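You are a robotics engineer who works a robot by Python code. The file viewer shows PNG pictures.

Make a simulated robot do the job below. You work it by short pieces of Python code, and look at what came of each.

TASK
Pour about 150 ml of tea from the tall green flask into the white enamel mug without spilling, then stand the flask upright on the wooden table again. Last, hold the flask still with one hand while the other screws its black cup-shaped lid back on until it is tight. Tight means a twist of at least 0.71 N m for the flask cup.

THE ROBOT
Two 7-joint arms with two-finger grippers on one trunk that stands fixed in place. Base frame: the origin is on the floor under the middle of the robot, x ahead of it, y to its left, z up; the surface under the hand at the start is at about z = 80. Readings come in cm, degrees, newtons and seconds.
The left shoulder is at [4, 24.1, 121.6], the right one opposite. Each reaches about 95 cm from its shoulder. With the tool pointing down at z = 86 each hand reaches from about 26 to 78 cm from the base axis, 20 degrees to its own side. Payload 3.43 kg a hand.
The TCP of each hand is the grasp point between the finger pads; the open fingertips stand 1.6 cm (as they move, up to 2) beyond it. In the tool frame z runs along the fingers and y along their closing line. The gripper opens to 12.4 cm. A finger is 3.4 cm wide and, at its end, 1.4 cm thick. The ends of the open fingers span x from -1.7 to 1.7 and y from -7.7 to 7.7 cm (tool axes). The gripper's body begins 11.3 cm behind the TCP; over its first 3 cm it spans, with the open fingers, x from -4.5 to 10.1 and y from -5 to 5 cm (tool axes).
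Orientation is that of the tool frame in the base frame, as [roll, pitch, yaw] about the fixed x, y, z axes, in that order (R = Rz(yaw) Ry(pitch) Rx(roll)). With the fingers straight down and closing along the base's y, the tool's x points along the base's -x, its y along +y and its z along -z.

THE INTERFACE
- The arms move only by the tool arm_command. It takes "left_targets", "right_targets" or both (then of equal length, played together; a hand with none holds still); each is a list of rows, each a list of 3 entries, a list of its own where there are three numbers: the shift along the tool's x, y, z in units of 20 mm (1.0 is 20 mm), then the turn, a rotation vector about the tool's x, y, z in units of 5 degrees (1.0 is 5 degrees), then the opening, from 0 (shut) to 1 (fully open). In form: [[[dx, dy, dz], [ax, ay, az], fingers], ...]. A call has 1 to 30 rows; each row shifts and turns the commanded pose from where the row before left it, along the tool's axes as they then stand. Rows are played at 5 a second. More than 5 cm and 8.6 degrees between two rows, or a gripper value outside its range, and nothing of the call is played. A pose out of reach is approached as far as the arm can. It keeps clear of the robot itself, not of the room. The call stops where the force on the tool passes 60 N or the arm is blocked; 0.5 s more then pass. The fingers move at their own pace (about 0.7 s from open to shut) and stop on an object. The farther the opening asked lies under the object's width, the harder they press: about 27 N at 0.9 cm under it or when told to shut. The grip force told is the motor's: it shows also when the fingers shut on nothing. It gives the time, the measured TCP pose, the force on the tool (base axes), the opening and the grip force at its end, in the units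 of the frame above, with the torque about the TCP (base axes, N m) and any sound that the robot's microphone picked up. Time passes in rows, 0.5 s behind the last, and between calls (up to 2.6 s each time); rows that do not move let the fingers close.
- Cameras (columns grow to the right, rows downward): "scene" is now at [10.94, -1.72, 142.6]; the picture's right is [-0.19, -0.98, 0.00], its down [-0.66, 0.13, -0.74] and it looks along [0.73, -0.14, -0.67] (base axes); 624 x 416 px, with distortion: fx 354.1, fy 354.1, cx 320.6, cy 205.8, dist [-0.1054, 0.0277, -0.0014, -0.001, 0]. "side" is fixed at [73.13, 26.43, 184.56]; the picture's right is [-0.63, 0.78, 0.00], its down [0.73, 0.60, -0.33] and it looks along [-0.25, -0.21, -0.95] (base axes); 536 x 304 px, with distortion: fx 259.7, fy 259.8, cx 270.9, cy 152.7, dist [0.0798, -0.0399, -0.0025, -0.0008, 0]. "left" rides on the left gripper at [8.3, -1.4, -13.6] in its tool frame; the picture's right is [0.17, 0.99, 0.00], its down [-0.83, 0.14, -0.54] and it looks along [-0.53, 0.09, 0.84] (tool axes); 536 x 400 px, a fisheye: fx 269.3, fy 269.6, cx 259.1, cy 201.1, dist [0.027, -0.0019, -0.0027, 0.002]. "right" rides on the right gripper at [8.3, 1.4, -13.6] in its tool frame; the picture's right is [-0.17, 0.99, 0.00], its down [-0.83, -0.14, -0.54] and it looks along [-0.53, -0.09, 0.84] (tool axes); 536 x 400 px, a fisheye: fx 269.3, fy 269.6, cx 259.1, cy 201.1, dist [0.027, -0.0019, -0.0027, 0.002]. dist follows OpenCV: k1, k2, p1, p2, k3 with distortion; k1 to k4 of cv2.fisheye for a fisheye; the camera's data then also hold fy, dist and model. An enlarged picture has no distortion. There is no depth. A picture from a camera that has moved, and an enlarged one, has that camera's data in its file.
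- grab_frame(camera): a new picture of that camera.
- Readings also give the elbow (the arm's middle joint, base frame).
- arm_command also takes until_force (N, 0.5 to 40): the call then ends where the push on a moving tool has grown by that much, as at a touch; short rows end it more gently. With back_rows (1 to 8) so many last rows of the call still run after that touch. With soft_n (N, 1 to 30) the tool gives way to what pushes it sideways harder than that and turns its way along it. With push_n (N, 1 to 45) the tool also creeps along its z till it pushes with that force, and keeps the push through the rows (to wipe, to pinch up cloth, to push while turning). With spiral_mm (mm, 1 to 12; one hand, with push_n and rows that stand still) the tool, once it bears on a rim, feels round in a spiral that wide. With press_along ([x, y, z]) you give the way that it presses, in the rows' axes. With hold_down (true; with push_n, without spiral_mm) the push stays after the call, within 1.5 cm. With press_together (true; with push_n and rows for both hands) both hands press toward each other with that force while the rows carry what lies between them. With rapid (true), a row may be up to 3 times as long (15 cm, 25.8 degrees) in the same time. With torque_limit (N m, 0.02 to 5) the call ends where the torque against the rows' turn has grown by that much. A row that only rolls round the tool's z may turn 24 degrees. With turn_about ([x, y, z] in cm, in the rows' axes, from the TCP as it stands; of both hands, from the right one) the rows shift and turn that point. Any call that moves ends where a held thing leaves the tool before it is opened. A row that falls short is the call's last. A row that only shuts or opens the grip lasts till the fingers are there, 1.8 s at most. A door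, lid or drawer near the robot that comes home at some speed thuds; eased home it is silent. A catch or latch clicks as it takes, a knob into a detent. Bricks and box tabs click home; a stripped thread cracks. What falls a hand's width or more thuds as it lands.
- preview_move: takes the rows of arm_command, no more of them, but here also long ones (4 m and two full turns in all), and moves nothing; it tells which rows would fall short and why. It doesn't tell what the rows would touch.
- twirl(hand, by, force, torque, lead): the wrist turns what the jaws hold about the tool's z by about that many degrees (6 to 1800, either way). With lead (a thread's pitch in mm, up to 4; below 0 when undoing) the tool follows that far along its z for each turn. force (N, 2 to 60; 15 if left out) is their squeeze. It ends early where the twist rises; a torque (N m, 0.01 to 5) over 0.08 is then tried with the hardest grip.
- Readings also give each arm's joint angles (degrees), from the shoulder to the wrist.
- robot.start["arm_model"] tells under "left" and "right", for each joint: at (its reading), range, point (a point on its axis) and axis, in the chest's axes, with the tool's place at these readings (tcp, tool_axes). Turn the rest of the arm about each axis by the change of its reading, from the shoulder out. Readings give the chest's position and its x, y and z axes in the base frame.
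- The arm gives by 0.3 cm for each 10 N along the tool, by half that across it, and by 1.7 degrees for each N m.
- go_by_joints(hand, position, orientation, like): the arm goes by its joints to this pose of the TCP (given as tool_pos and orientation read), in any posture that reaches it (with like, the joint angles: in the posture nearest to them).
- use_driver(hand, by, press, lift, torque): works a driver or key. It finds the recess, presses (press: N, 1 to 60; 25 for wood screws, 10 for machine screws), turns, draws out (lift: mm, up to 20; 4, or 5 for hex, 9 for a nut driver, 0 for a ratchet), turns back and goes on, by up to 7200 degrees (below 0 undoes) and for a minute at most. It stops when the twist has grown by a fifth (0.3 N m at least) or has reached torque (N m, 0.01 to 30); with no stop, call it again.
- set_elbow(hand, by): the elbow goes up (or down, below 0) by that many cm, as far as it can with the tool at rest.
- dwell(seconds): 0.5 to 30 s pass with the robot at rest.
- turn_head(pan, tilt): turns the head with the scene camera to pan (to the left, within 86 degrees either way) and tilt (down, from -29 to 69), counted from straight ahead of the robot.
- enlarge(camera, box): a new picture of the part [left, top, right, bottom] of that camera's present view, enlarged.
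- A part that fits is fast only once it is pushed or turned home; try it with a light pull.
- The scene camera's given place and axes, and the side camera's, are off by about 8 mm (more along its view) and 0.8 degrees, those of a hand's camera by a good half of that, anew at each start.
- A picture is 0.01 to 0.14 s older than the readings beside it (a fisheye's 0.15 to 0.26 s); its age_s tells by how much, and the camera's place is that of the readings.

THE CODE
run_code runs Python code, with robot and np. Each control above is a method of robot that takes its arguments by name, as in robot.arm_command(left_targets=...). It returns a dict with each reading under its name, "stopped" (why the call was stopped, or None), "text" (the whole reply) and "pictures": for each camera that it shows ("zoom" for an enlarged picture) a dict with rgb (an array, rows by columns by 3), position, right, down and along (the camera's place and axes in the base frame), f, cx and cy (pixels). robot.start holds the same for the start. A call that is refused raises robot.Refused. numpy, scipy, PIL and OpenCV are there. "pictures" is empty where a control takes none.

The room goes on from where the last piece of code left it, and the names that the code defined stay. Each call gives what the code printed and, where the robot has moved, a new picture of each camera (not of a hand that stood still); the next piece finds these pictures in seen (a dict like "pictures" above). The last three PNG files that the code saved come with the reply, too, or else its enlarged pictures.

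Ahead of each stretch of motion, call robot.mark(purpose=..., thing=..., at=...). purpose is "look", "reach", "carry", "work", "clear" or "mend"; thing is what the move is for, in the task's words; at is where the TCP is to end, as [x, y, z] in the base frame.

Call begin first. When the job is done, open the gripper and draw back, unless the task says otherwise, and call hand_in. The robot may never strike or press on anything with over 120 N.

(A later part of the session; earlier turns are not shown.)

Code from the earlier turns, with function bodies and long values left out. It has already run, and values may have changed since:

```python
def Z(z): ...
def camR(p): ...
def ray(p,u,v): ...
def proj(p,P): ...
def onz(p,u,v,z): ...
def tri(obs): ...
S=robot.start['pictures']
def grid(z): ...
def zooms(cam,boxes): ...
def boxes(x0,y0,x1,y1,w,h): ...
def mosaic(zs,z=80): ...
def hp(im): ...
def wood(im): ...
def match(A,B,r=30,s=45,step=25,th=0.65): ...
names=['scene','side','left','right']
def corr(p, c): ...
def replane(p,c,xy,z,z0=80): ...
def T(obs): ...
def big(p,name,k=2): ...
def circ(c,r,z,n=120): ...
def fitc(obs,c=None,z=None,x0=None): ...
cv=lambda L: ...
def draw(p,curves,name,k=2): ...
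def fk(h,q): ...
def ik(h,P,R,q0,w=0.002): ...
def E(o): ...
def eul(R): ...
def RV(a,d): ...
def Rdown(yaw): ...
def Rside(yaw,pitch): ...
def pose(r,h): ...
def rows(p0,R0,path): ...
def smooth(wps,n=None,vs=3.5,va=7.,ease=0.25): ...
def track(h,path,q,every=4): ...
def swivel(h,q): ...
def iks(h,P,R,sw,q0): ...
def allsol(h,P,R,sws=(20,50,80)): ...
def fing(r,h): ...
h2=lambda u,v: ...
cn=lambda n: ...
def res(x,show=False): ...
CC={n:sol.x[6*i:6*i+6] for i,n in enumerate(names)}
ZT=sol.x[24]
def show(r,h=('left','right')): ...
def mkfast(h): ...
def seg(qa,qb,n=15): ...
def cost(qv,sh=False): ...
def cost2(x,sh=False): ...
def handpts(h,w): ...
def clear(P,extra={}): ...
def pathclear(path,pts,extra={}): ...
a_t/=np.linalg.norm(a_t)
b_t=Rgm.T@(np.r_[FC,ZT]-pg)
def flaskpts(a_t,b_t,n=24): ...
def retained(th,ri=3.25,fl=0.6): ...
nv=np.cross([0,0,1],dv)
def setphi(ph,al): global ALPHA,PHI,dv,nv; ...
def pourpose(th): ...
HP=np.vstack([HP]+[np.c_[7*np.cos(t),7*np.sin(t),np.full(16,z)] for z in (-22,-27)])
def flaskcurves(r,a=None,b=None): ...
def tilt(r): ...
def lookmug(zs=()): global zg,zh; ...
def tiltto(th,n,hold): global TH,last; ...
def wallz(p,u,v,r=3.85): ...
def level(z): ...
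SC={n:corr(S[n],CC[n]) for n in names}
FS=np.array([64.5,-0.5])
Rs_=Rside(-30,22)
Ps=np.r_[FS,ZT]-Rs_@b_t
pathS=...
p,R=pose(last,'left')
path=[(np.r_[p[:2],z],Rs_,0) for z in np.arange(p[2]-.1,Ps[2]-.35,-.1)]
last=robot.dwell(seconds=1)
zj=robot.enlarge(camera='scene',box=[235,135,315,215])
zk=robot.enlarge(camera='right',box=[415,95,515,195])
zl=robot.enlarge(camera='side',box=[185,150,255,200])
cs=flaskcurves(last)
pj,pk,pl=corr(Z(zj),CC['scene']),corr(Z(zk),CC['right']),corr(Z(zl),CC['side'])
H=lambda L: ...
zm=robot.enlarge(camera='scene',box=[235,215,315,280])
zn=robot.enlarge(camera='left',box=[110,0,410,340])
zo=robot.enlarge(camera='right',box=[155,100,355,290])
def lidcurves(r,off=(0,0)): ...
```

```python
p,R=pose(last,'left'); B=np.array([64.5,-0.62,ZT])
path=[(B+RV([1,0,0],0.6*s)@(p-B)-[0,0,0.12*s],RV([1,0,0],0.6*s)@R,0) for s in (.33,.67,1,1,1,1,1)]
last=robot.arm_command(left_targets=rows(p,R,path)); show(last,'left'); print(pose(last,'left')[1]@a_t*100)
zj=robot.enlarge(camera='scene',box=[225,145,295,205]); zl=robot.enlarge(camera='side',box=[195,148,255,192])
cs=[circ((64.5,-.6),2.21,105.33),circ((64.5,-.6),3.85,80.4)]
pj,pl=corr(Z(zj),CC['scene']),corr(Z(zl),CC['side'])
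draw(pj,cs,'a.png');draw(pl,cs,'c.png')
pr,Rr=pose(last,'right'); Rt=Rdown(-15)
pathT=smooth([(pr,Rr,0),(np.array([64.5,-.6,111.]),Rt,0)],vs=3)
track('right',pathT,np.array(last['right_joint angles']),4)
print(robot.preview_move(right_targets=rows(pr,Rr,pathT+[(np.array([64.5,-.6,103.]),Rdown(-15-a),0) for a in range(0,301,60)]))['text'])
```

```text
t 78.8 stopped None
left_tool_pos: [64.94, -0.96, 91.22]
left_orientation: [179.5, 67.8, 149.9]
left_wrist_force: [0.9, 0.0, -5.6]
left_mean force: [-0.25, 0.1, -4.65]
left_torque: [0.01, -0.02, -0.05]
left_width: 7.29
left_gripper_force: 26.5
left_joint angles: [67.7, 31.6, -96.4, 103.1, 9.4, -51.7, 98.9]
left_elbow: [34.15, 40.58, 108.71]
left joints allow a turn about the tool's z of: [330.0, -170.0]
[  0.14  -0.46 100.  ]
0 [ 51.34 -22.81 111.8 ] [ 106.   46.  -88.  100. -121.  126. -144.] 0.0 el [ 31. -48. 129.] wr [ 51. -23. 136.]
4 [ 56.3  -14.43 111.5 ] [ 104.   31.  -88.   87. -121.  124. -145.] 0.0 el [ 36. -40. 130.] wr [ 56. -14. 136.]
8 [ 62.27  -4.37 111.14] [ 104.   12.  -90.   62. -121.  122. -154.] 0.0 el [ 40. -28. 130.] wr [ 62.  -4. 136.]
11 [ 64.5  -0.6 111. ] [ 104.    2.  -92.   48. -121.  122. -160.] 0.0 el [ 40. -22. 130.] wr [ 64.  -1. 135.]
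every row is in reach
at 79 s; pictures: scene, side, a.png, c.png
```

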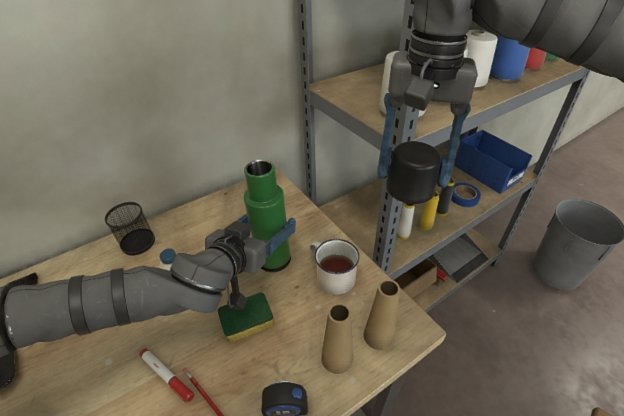

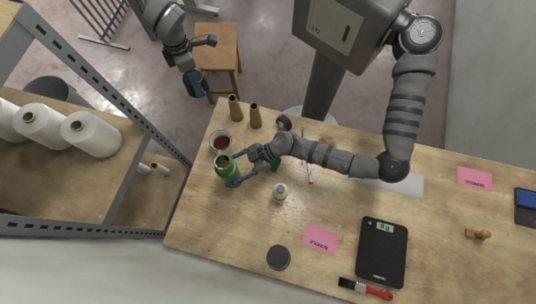

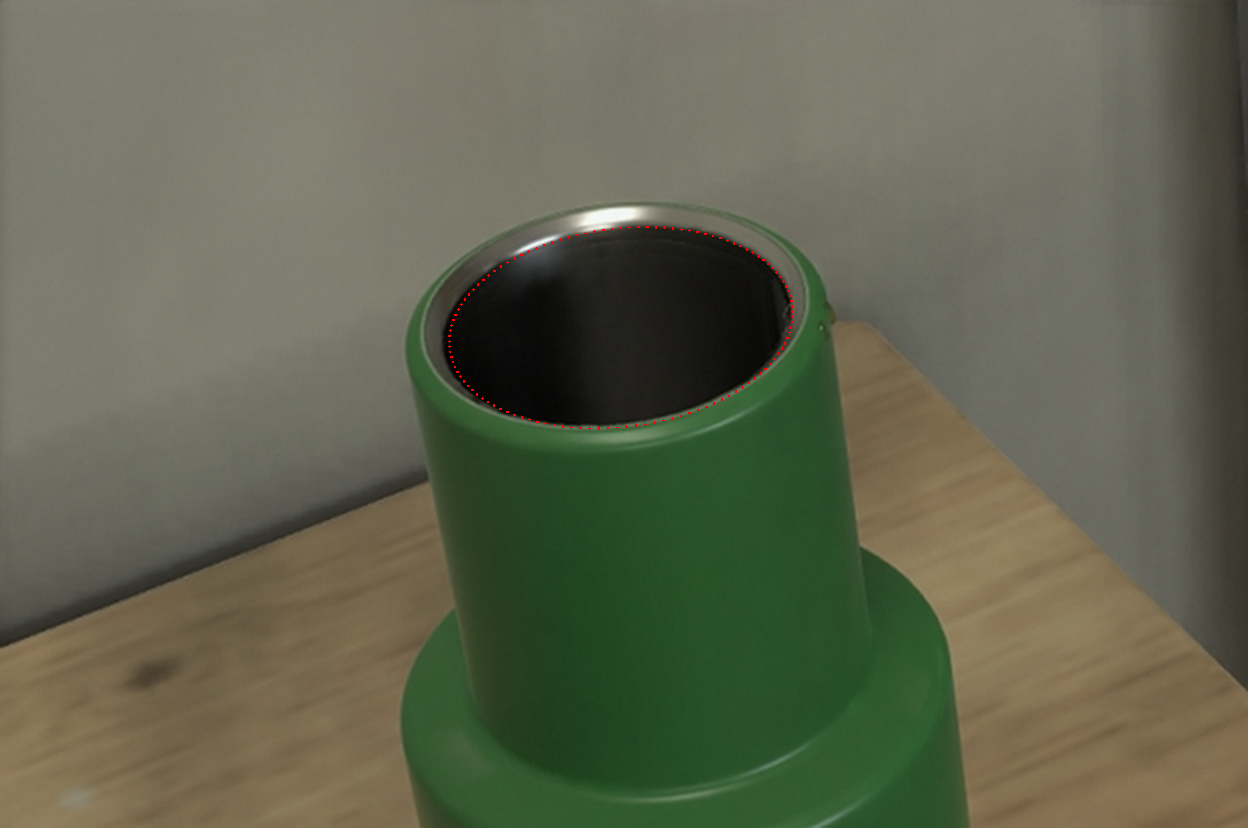

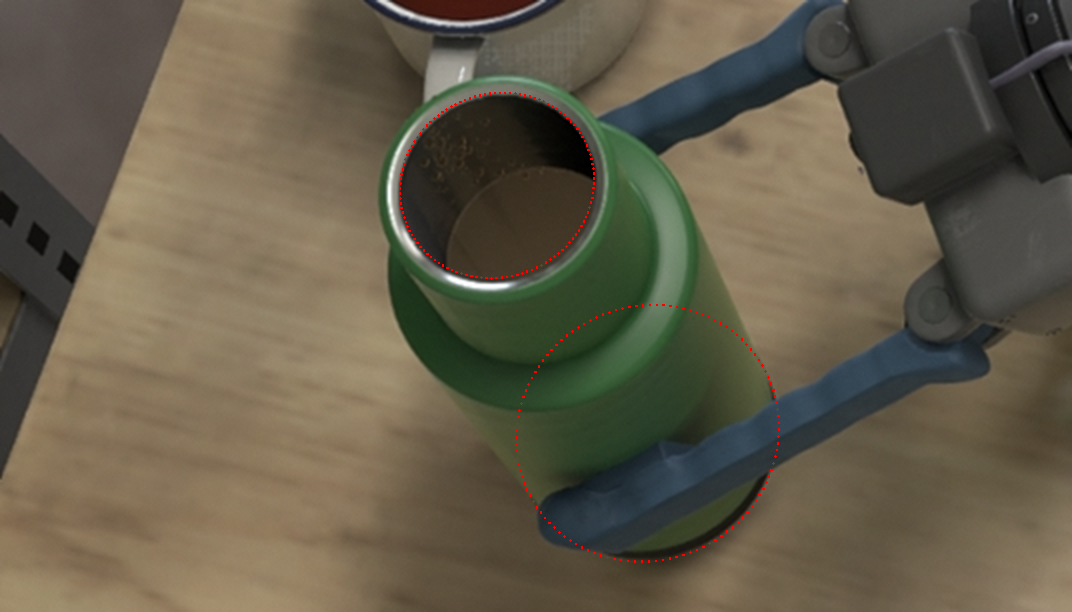

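```python
p,R=pose(last,'left')
rw=rows(p,R,[(p-[0,0,0.3*s],R,0) for s in (.4,.75,1)])+[[[0,0,0],[0,0,0],0.0]]*5
last=robot.arm_command(left_targets=rw); show(last,'left'); print(pose(last,'left')[1]@a_t*100)
zj=robot.enlarge(camera='scene',box=[225,145,295,205]); zl=robot.enlarge(camera='side',box=[195,148,255,192])
cs=[circ((64.5,-.6),2.21,105.27),circ((64.5,-.6),3.85,80.4)]
pj,pl=corr(Z(zj),CC['scene']),corr(Z(zl),CC['side'])
draw(pj,cs,'a.png');draw(pl,cs,'c.png')
```

```text
t 80.5 stopped None
left_tool_pos: [64.93, -0.83, 90.96]
left_orientation: [178.6, 67.9, 149.0]
left_wrist_force: [2.0, 0.2, 1.8]
left_mean force: [1.9, 0.26, 1.39]
left_torque: [0.11, -0.09, -0.01]
left_width: 7.29
left_gripper_force: 26.8
left_joint angles: [67.6, 31.5, -96.3, 103.1, 9.2, -51.9, 98.8]
left_elbow: [34.34, 40.57, 108.89]
left joints allow a turn about the tool's z of: [330.0, -170.0]
[ -0.31  -0.88 100.  ]
at 81 s; pictures: scene, side, a.png, c.png
```

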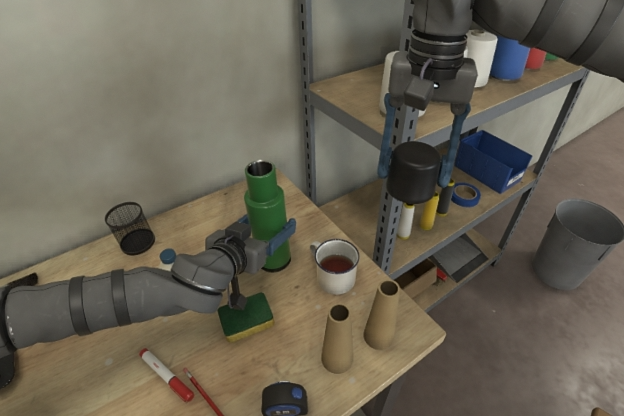

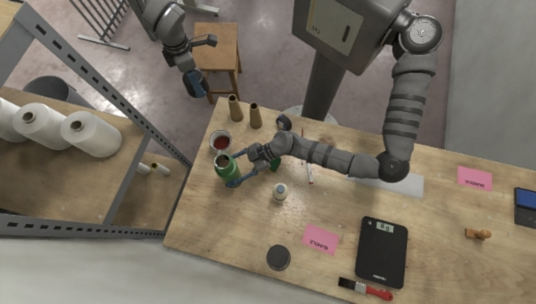

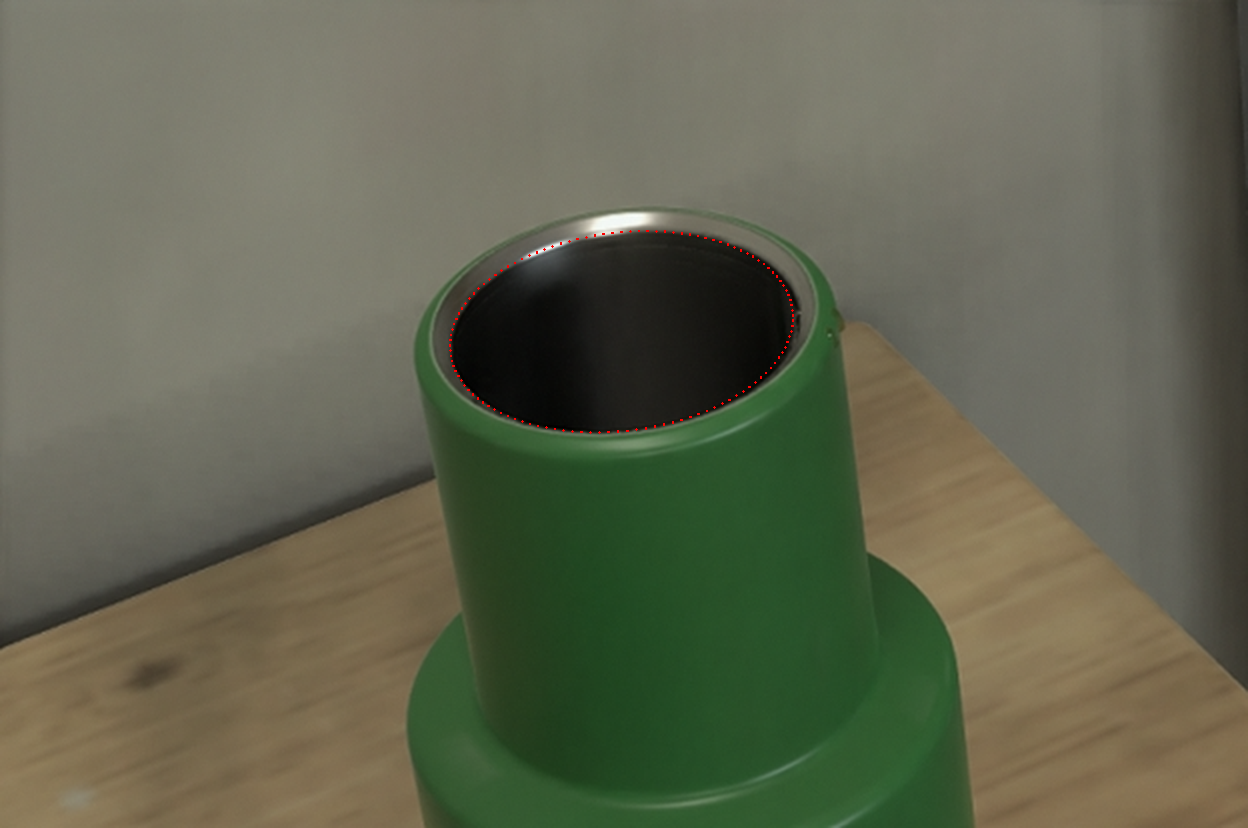

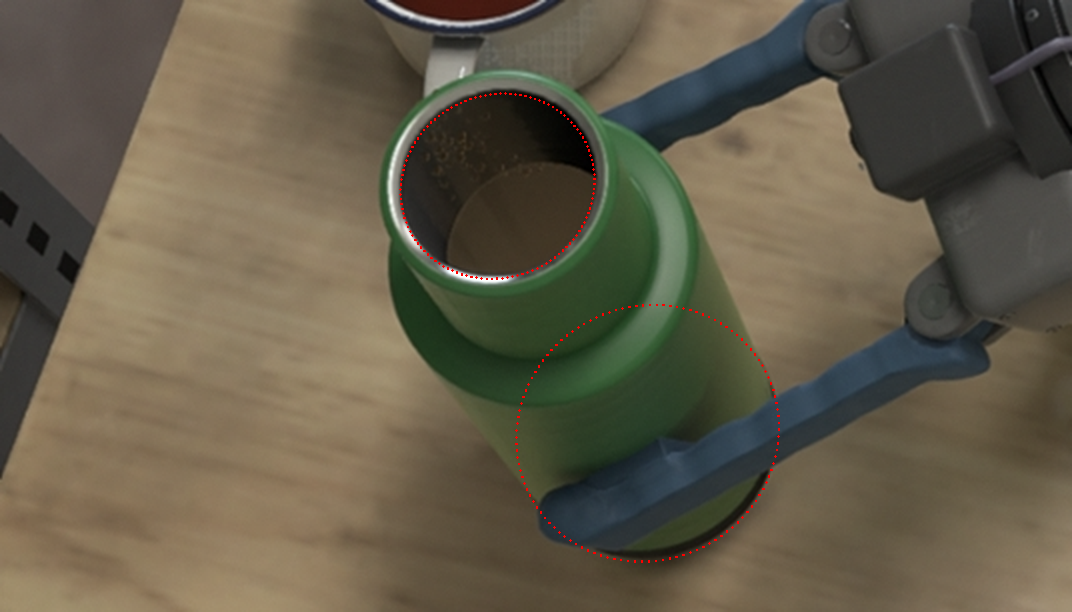

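```python
FT=np.array([64.44,-0.66]); Rt=Rdown(-20)
pr,Rr=pose(last,'right')
robot.mark(purpose='carry',thing='black cup-shaped lid',at=[FT[0],FT[1],104.0])
pathT=smooth([(pr,Rr,0),(np.r_[FT+[-2,-3.5],111.5],Rt,0),(np.r_[FT,110.2],Rt,0)],vs=2.8,ease=.3)
last=robot.arm_command(right_targets=rows(pr,Rr,pathT)+[[[0,0,0],[0,0,0],0.0]]*2); show(last)
def looklid(extra=()):
    global zp,zq,zr
    zp=robot.enlarge(camera='scene',box=[195,105,315,215]); zq=robot.enlarge(camera='right',box=[155,40,355,280]); zr=robot.enlarge(camera='side',box=[185,135,265,195])
    cs=[circ(FT,2.75,105.1),circ(FT,3.8,99.1)]+lidcurves(last)+list(extra)
    draw(corr(Z(zp),CC['scene']),cs,'a.png');draw(corr(Z(zq),CC['right']),cs,'b.png');draw(corr(Z(zr),CC['side']),cs,'c.png')
looklid()
```

```text
t 83.8 stopped None
left_tool_pos: [64.93, -0.83, 90.96]
left_orientation: [178.8, 68.0, 149.1]
left_wrist_force: [3.2, -0.1, 2.8]
left_mean force: [2.56, -0.66, 3.09]
left_torque: [0.11, -0.09, -0.01]
left_width: 7.29
left_gripper_force: 26.2
left_joint angles: [67.5, 31.5, -96.3, 103.1, 9.1, -51.9, 98.8]
left_elbow: [34.34, 40.57, 108.89]
right_tool_pos: [64.44, -0.59, 110.24]
right_orientation: [-179.9, 0.4, 160.1]
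right_wrist_force: [0.9, 0.3, -0.5]
right_mean force: [-0.17, -0.03, -0.73]
right_torque: [-0.01, 0.0, 0.01]
right_width: 7.19
right_gripper_force: 26.7
right_joint angles: [103.1, 2.8, -91.9, 49.9, -120.7, 120.3, -153.5]
right_elbow: [39.69, -22.76, 129.82]
right joints allow a turn about the tool's z of: [340.0, -20.0]
at 84 s; pictures: scene, right, side, a.png, b.png, c.png
```

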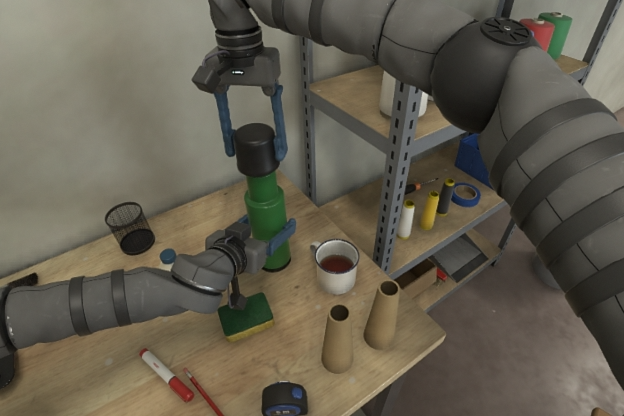

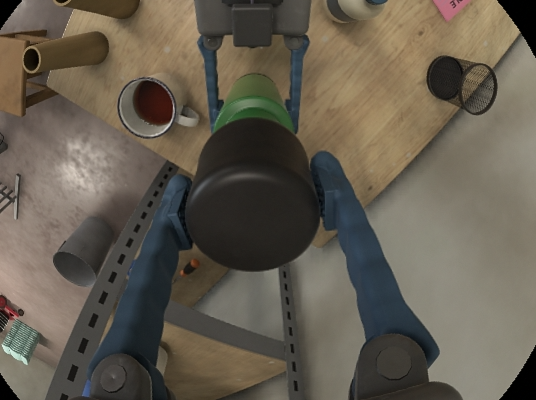

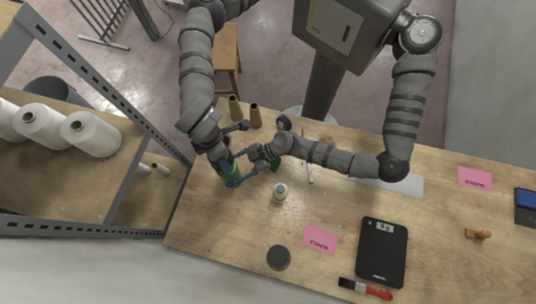

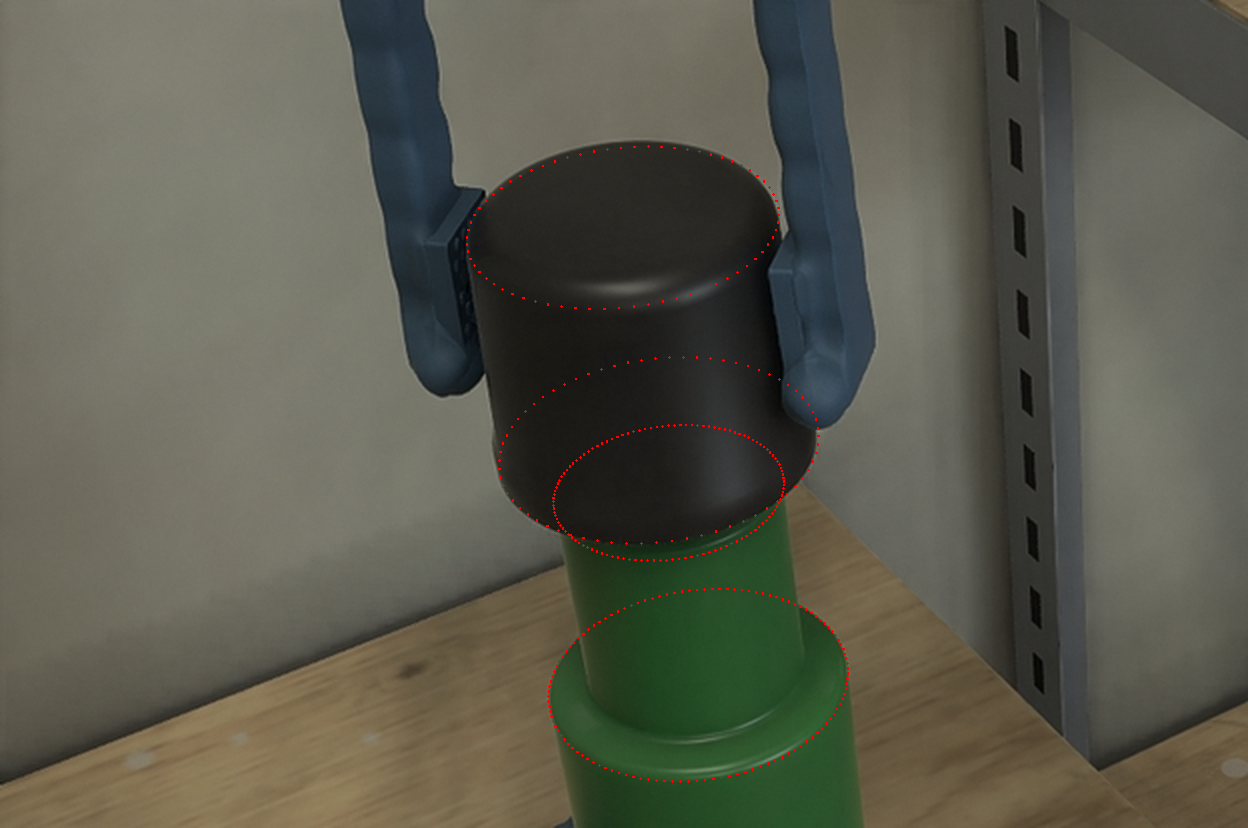

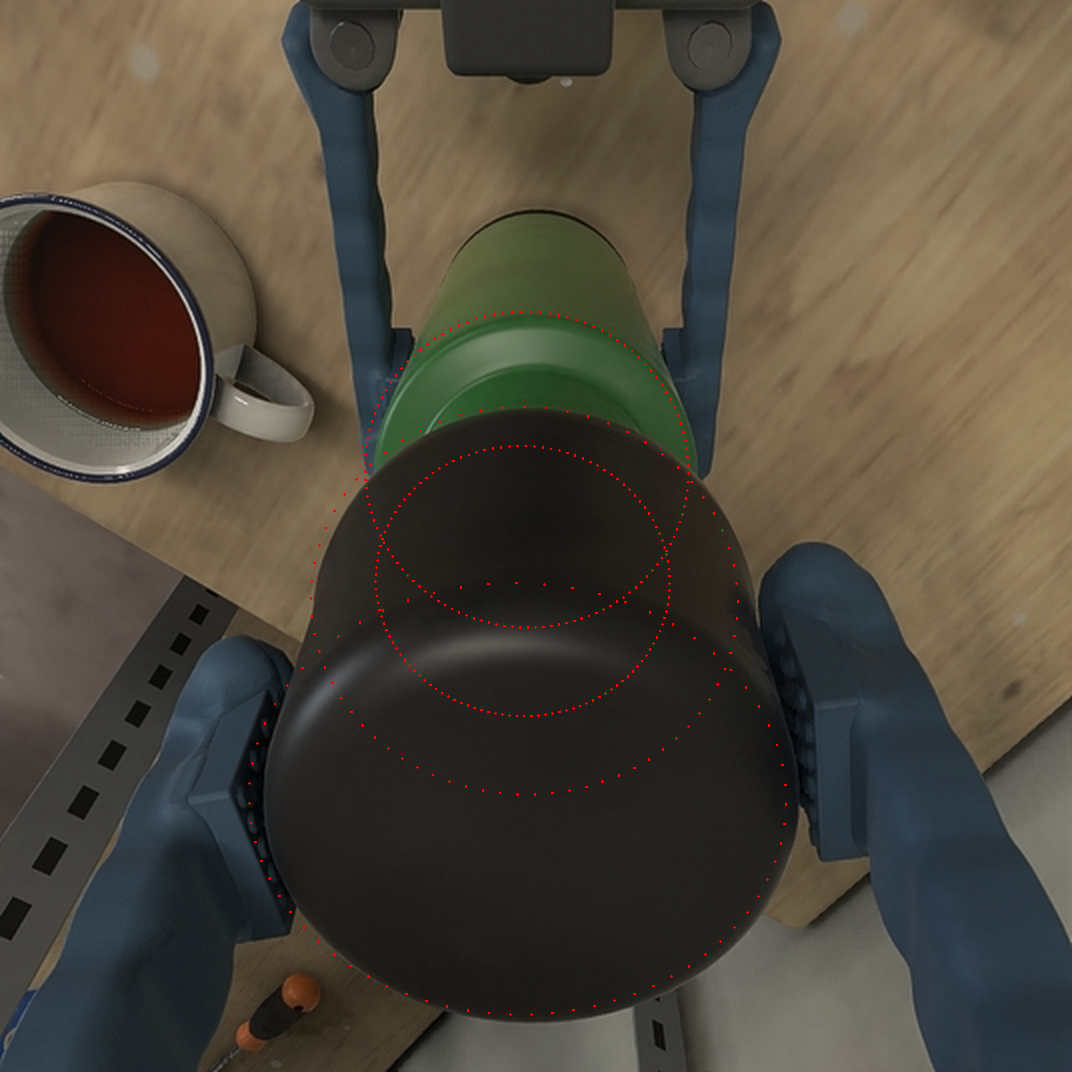

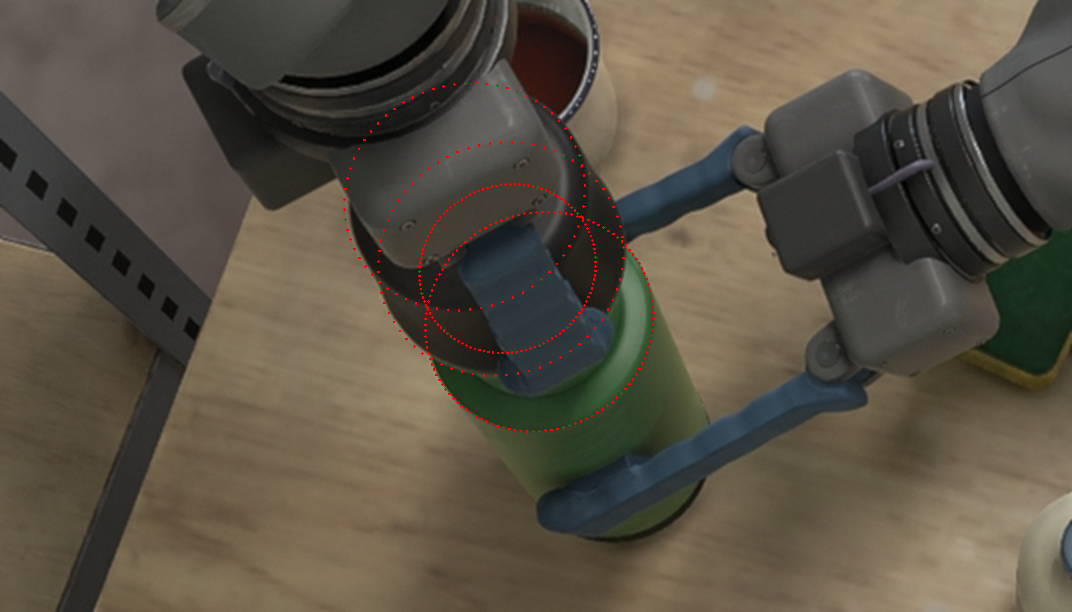

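```python
pr,Rr=pose(last,'right'); T0=np.array([64.44,-0.70])
zs=[109.9,109.5,109.1,108.7,108.2,107.7,107.2,106.7,106.2,105.7,105.25,104.9,104.6,104.35,104.15,104,103.85,103.7,103.55,103.4,103.25,103.1,102.95]
path=[(np.r_[T0,z],Rr,0) for z in zs]
last=robot.arm_command(right_targets=rows(pr,Rr,path),until_force=4); show(last); looklid()
```

```text
t 87.8 stopped stopped in row 17 (right hand): the force on the tool changed by as much as was asked; the commanded pose now lies on the row's line, as far along as the tool got
left_tool_pos: [64.98, -1.01, 91.04]
left_orientation: [178.9, 67.9, 149.3]
left_wrist_force: [0.1, -0.4, -0.6]
left_torque: [0.03, -0.01, -0.01]
left_width: 7.29
left_gripper_force: 26.3
left_joint angles: [67.5, 31.5, -96.2, 103.2, 9.3, -52.1, 98.8]
left_elbow: [34.34, 40.57, 108.89]
right_tool_pos: [64.45, -0.81, 104.17]
right_orientation: [-179.9, -0.2, 159.9]
right_wrist_force: [0.6, 0.4, 0.9]
right_torque: [0.03, -0.02, -0.02]
right_width: 7.19
right_gripper_force: 26.8
right_joint angles: [96.8, 4.6, -90.2, 53.7, -123.3, 115.8, -149.1]
right_elbow: [40.42, -24.0, 126.01]
right joints allow a turn about the tool's z of: [330.0, -20.0]
stopped in row 17 (right hand): the force on the tool changed by as much as was asked; the commanded pose now lies on the row's line, as far along as the tool got
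at 88 s; pictures: scene, right, side, a.png, b.png, c.png
```

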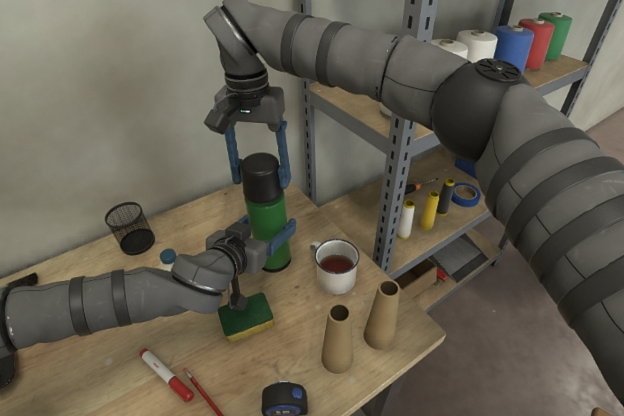

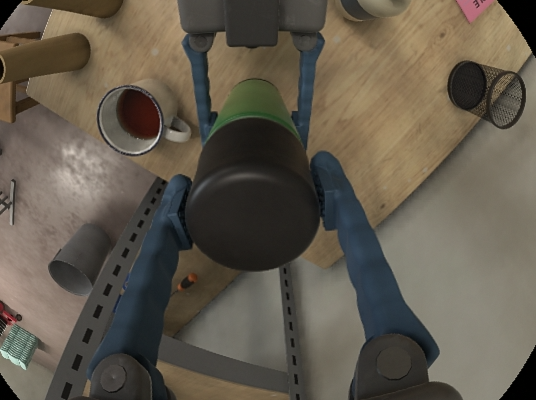

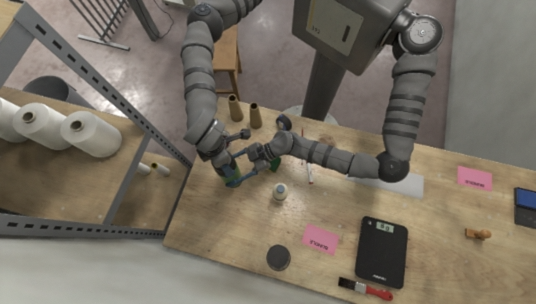

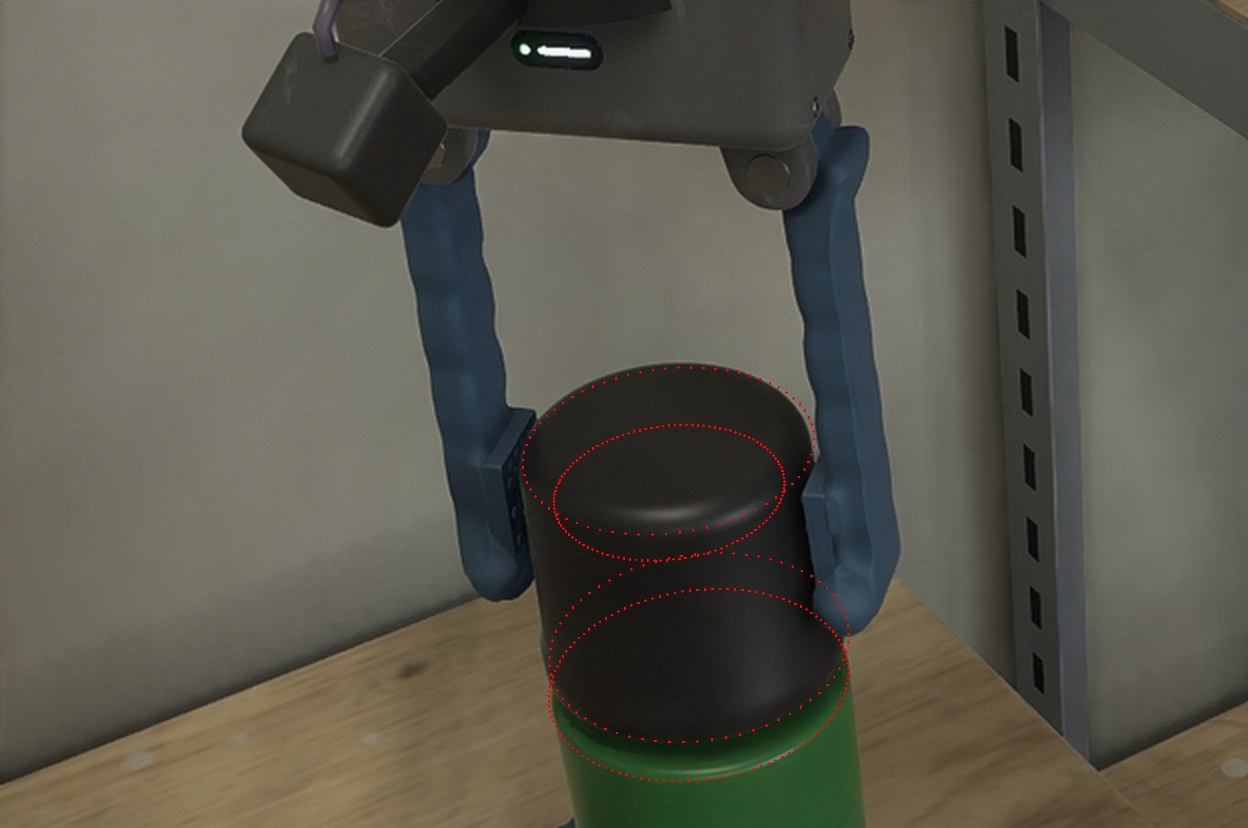

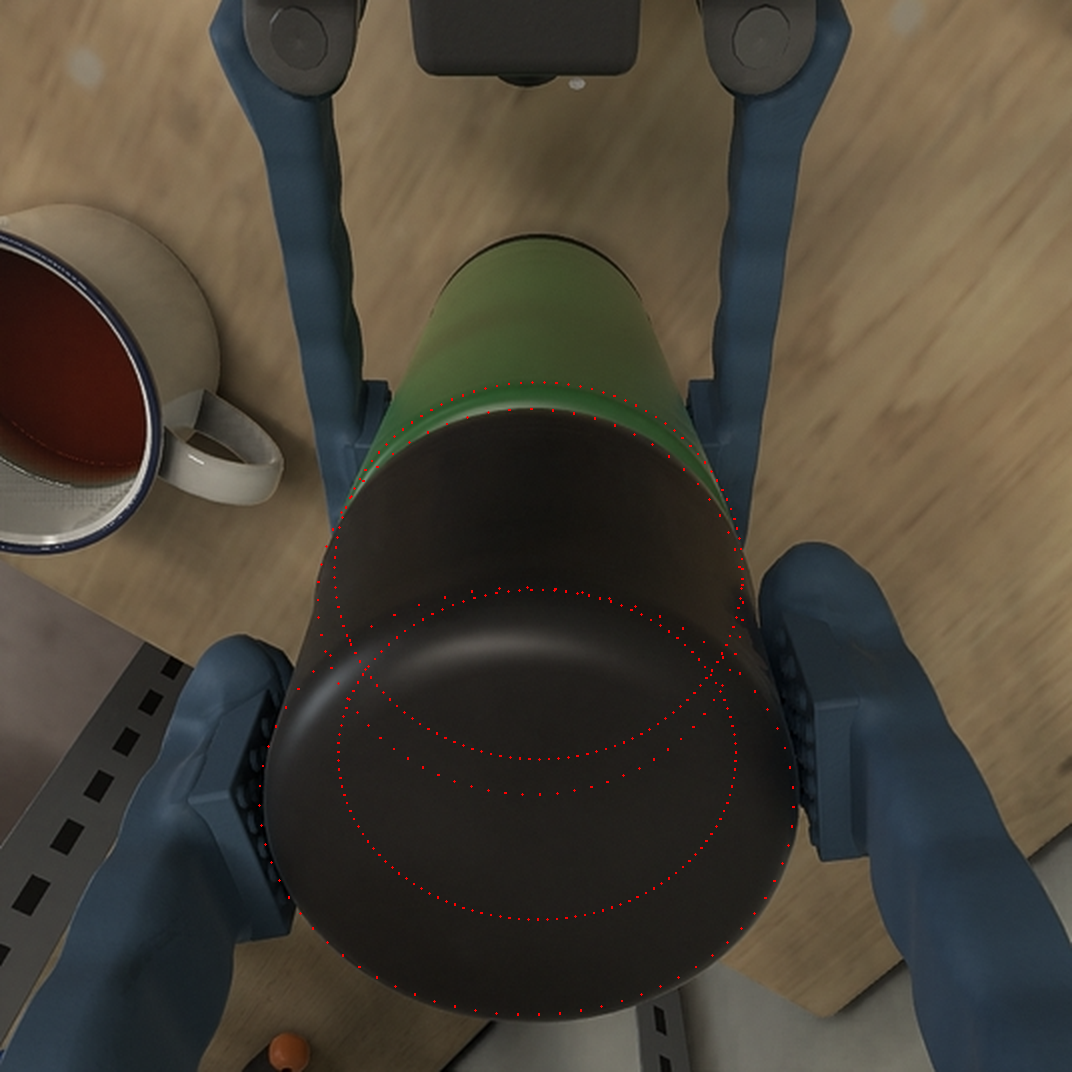

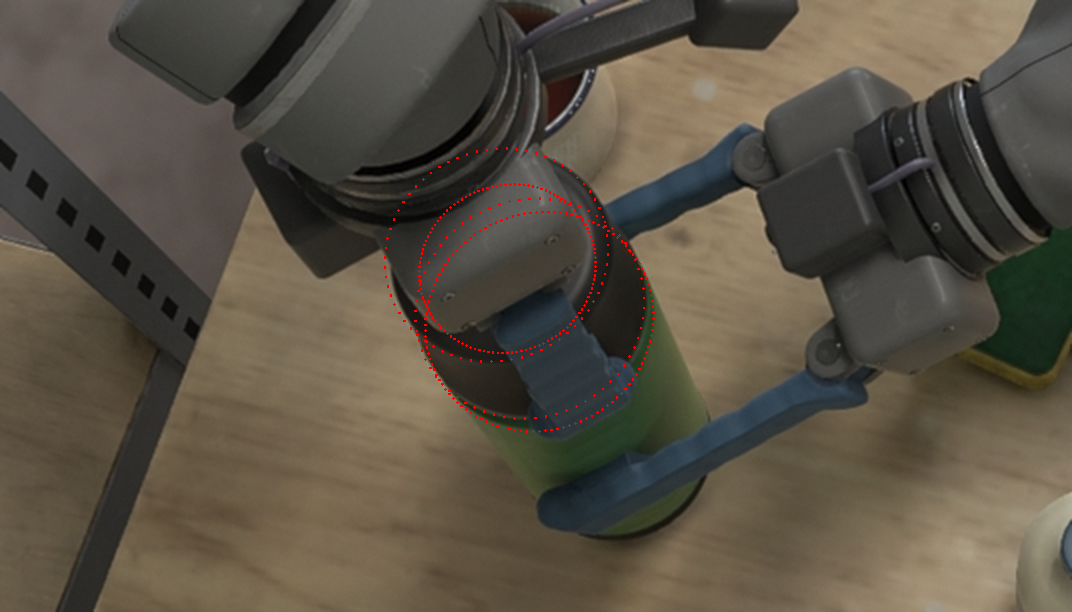

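```python
robot.mark(purpose='work',thing='black cup-shaped lid',at=[64.45,-0.8,103.7])
ang=[6,10]+[13]*16+[10,8]
last=robot.arm_command(right_targets=[[[0,0,0],[0,0,a/5],0.0] for a in ang],push_n=5,torque_limit=0.3); show(last); looklid()
```

```text
t 92.4 stopped None
left_tool_pos: [65.01, -1.04, 91.04]
left_orientation: [179.0, 67.9, 149.3]
left_wrist_force: [-0.1, -0.7, -3.8]
left_torque: [-0.07, 0.06, -0.08]
left_width: 7.29
left_gripper_force: 26.0
left_joint angles: [67.6, 31.5, -96.3, 103.1, 9.3, -51.7, 98.7]
left_elbow: [34.34, 40.57, 108.89]
right_tool_pos: [64.39, -0.83, 104.03]
right_orientation: [-180.0, 0.1, -81.7]
right_wrist_force: [-1.4, -0.1, 3.0]
right_torque: [0.03, 0.01, 0.1]
right_width: 7.19
right_gripper_force: 26.3
right_joint angles: [86.4, 2.8, -67.9, 54.1, -155.4, 133.3, 81.0]
right_elbow: [40.6, -22.83, 120.33]
right joints allow a turn about the tool's z of: [90.0, -270.0]
at 92 s; pictures: scene, right, side, a.png, b.png, c.png
```

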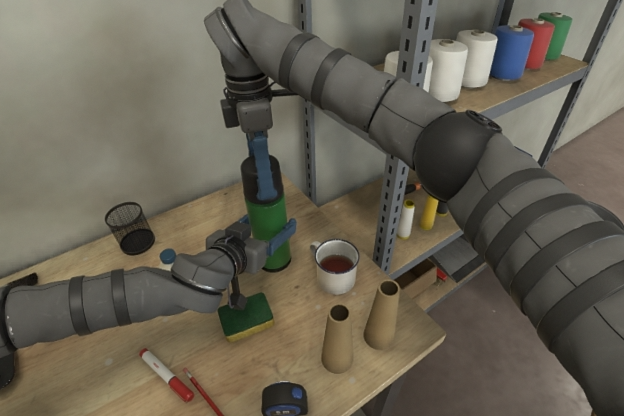

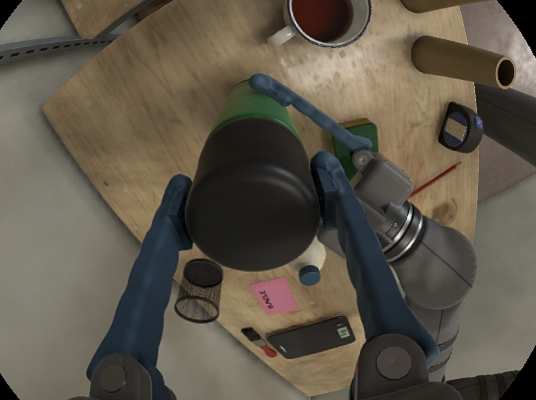

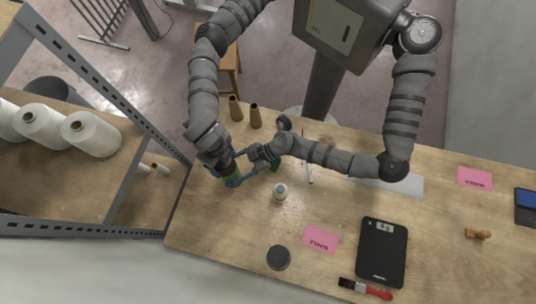

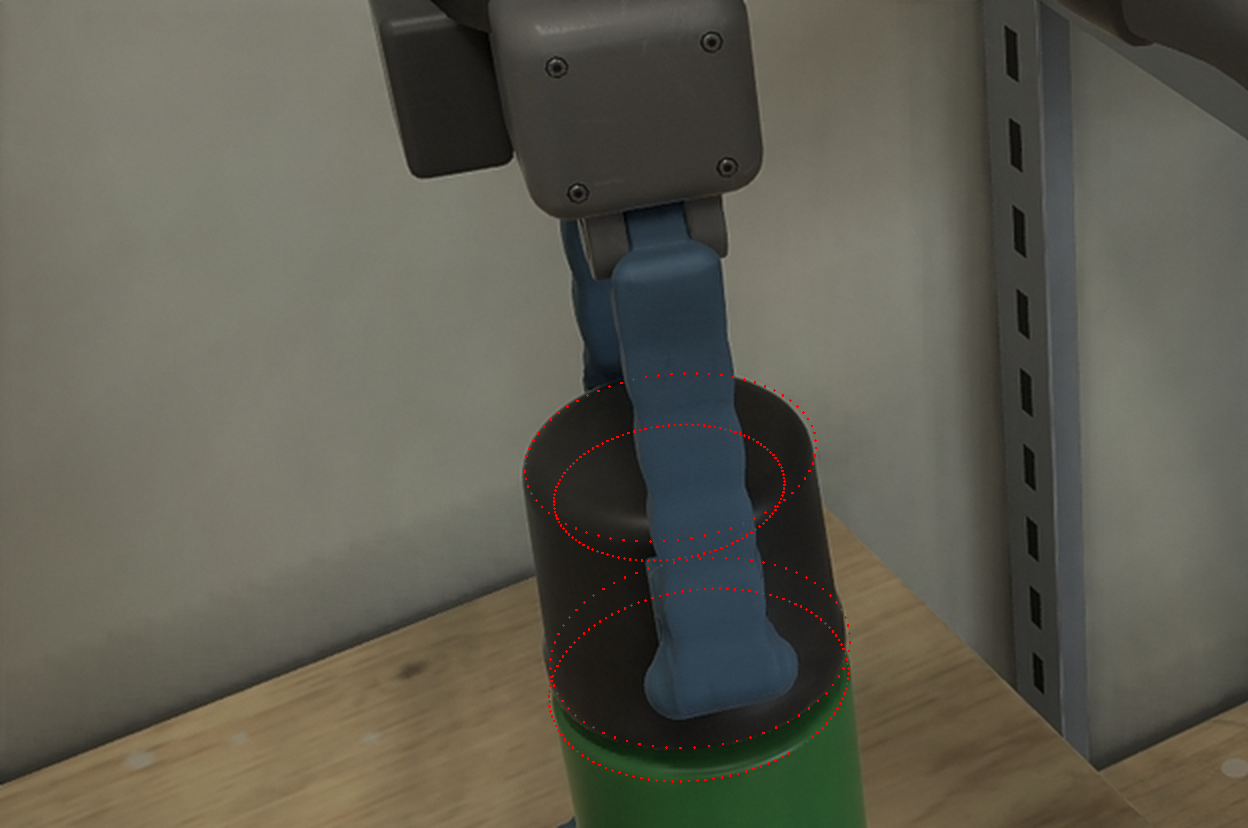

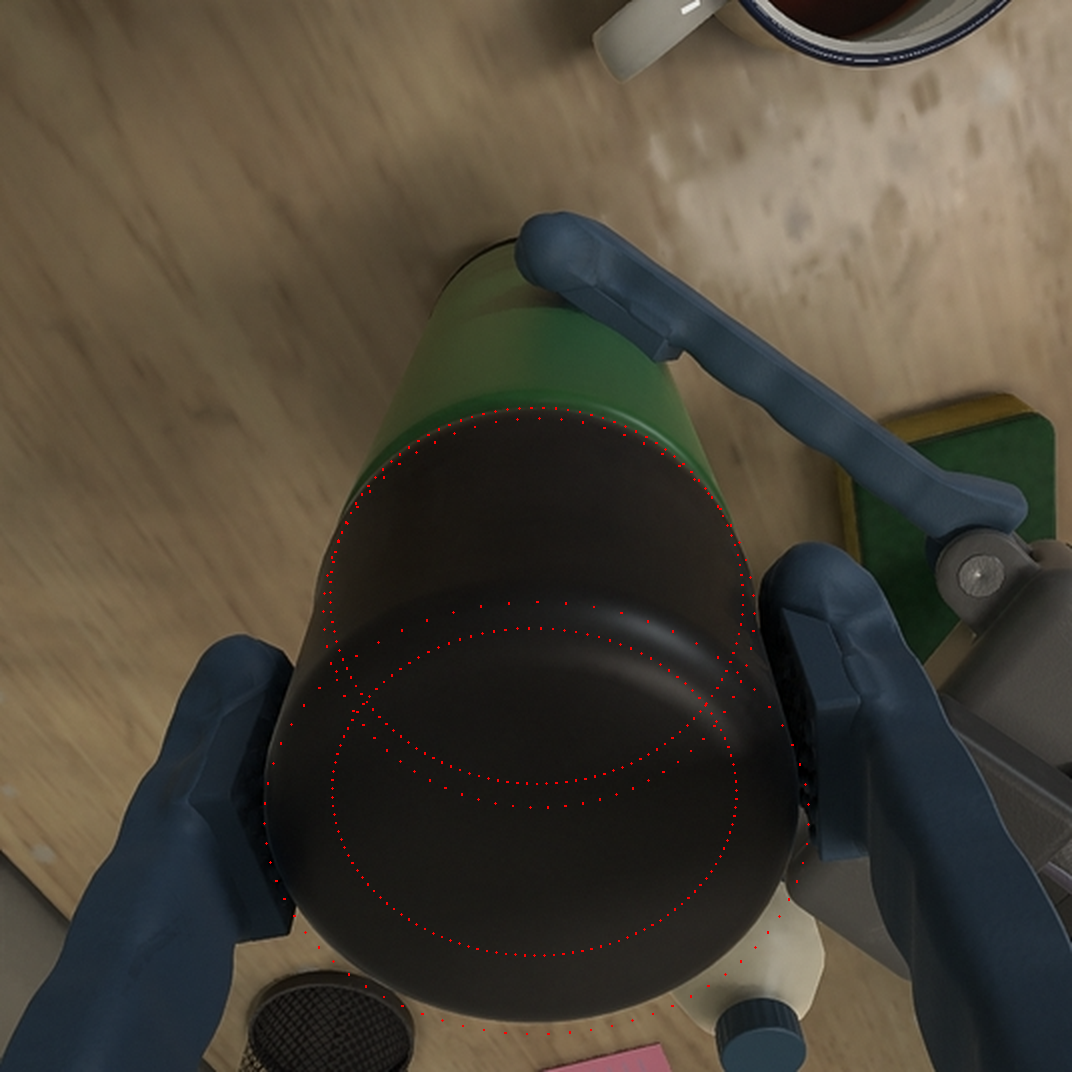

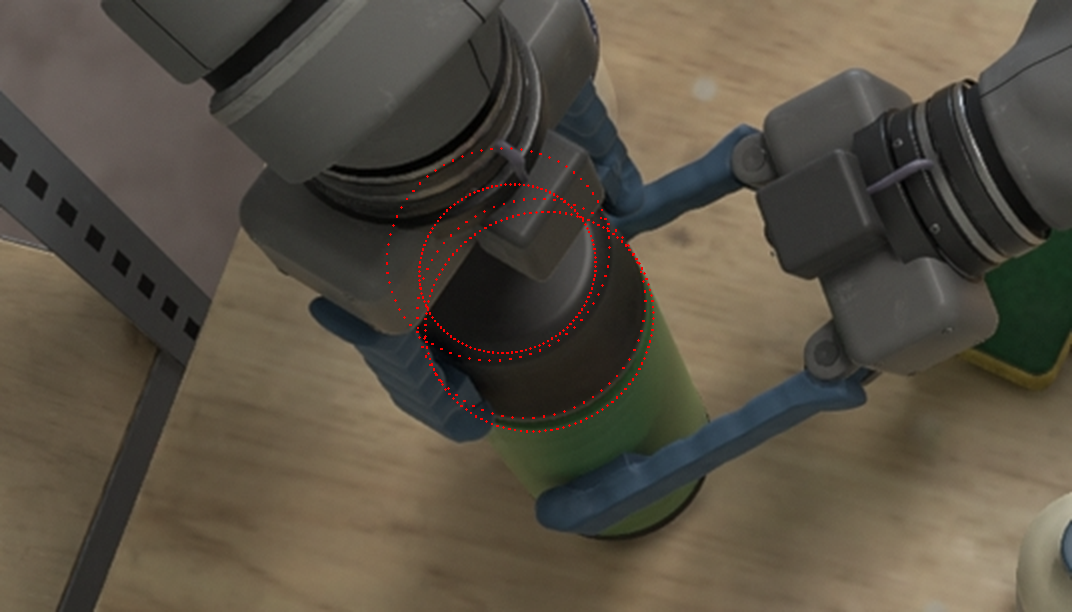

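```python
last=robot.arm_command(right_targets=[[[0,0,0],[0,0,6/5],0.0] for a in range(13)],push_n=5,torque_limit=0.6); show(last)
```

```text
t 95.6 stopped None
left_tool_pos: [65.01, -1.04, 91.04]
left_orientation: [179.0, 67.9, 149.1]
left_wrist_force: [0.3, -1.0, -4.2]
left_torque: [0.0, 0.02, -0.07]
left_width: 7.29
left_gripper_force: 26.2
left_joint angles: [67.5, 31.5, -96.3, 103.1, 9.2, -51.7, 98.7]
left_elbow: [34.34, 40.57, 108.89]
right_tool_pos: [64.51, -0.78, 103.92]
right_orientation: [180.0, -0.1, -159.7]
right_wrist_force: [-0.1, -0.4, 5.6]
right_torque: [0.01, 0.03, 0.06]
right_width: 7.19
right_gripper_force: 26.5
right_joint angles: [83.9, 1.5, -62.2, 53.9, -164.9, 138.5, 154.2]
right_elbow: [40.38, -22.07, 119.04]
right joints allow a turn about the tool's z of: [10.0, -340.0]
at 96 s; pictures: scene, right, side
```

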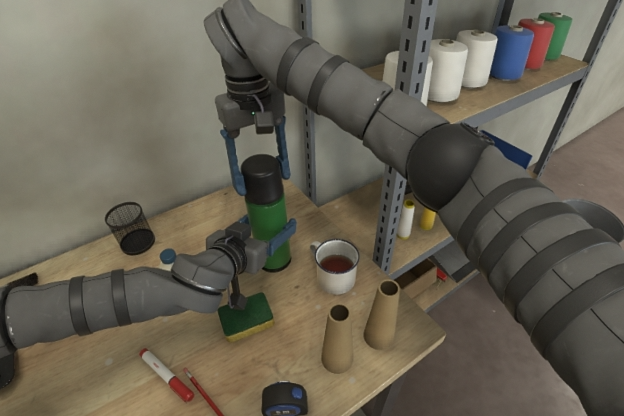

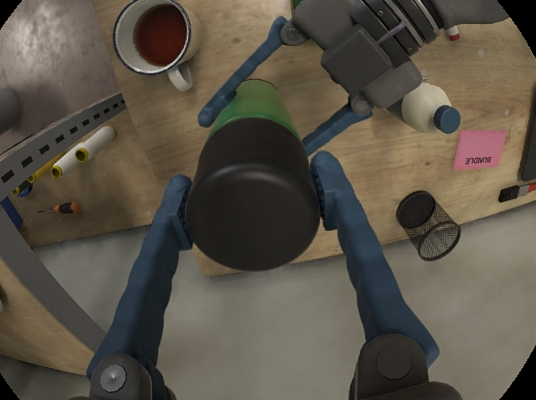

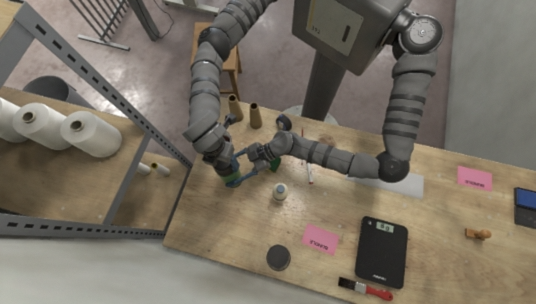

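```python
def back(total):
    n=int(np.ceil((total-24)/23)); ang=[12]+[(total-24)/n]*n+[12]
    return [[[0,0,0],[0,0,0],0.69]]+[[[0,0,0],[0,0,-a/5],0.69] for a in ang]+[[[0,0,0],[0,0,0],0.69],[[0,0,0],[0,0,0],0.0]]
last=robot.arm_command(right_targets=back(300)); show(last,'right')
if not last['stopped'] and 7.0<last['right_width']<7.4:
    ang=[5]+[10]*28+[6]
    last=robot.arm_command(right_targets=[[[0,0,0],[0,0,a/5],0.0] for a in ang],push_n=5,torque_limit=0.25); show(last)
```

```text
t 100.8 stopped None
right_tool_pos: [64.4, -0.89, 103.65]
right_orientation: [179.8, 0.1, 140.1]
right_wrist_force: [-1.1, -0.3, 0.0]
right_mean force: [-0.32, -0.31, -0.13]
right_torque: [0.01, 0.0, -0.04]
right_width: 7.33
right_gripper_force: 27.0
right_joint angles: [102.6, 4.0, -103.8, 54.3, -105.7, 105.3, -125.0]
right_elbow: [39.99, -23.65, 128.83]
right joints allow a turn about the tool's z of: [310.0, -40.0]
t 102.2 stopped stopped in row 5 (right hand): the torque grew by the amount asked; the commanded pose is now the measured one
left_tool_pos: [65.02, -1.04, 91.07]
left_orientation: [179.8, 68.0, 150.7]
left_wrist_force: [-0.9, -1.6, -4.0]
left_torque: [-0.19, -0.01, 0.54]
left_width: 7.18
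left_gripper_force: 26.0
left_joint angles: [67.0, 31.3, -95.8, 103.2, 9.1, -52.8, 99.4]
left_elbow: [34.28, 40.46, 108.57]
right_tool_pos: [64.45, -0.85, 103.59]
right_orientation: [180.0, 0.0, 120.2]
right_wrist_force: [0.8, 1.8, -0.2]
right_torque: [0.53, -0.12, -0.56]
right_width: 7.33
right_gripper_force: 26.9
right_joint angles: [102.3, 4.0, -103.4, 54.0, -106.2, 105.8, -105.5]
right_elbow: [40.13, -23.57, 128.78]
right joints allow a turn about the tool's z of: [290.0, -60.0]
stopped in row 5 (right hand): the torque grew by the amount asked; the commanded pose is now the measured one
at 102 s; pictures: scene, right, side
```

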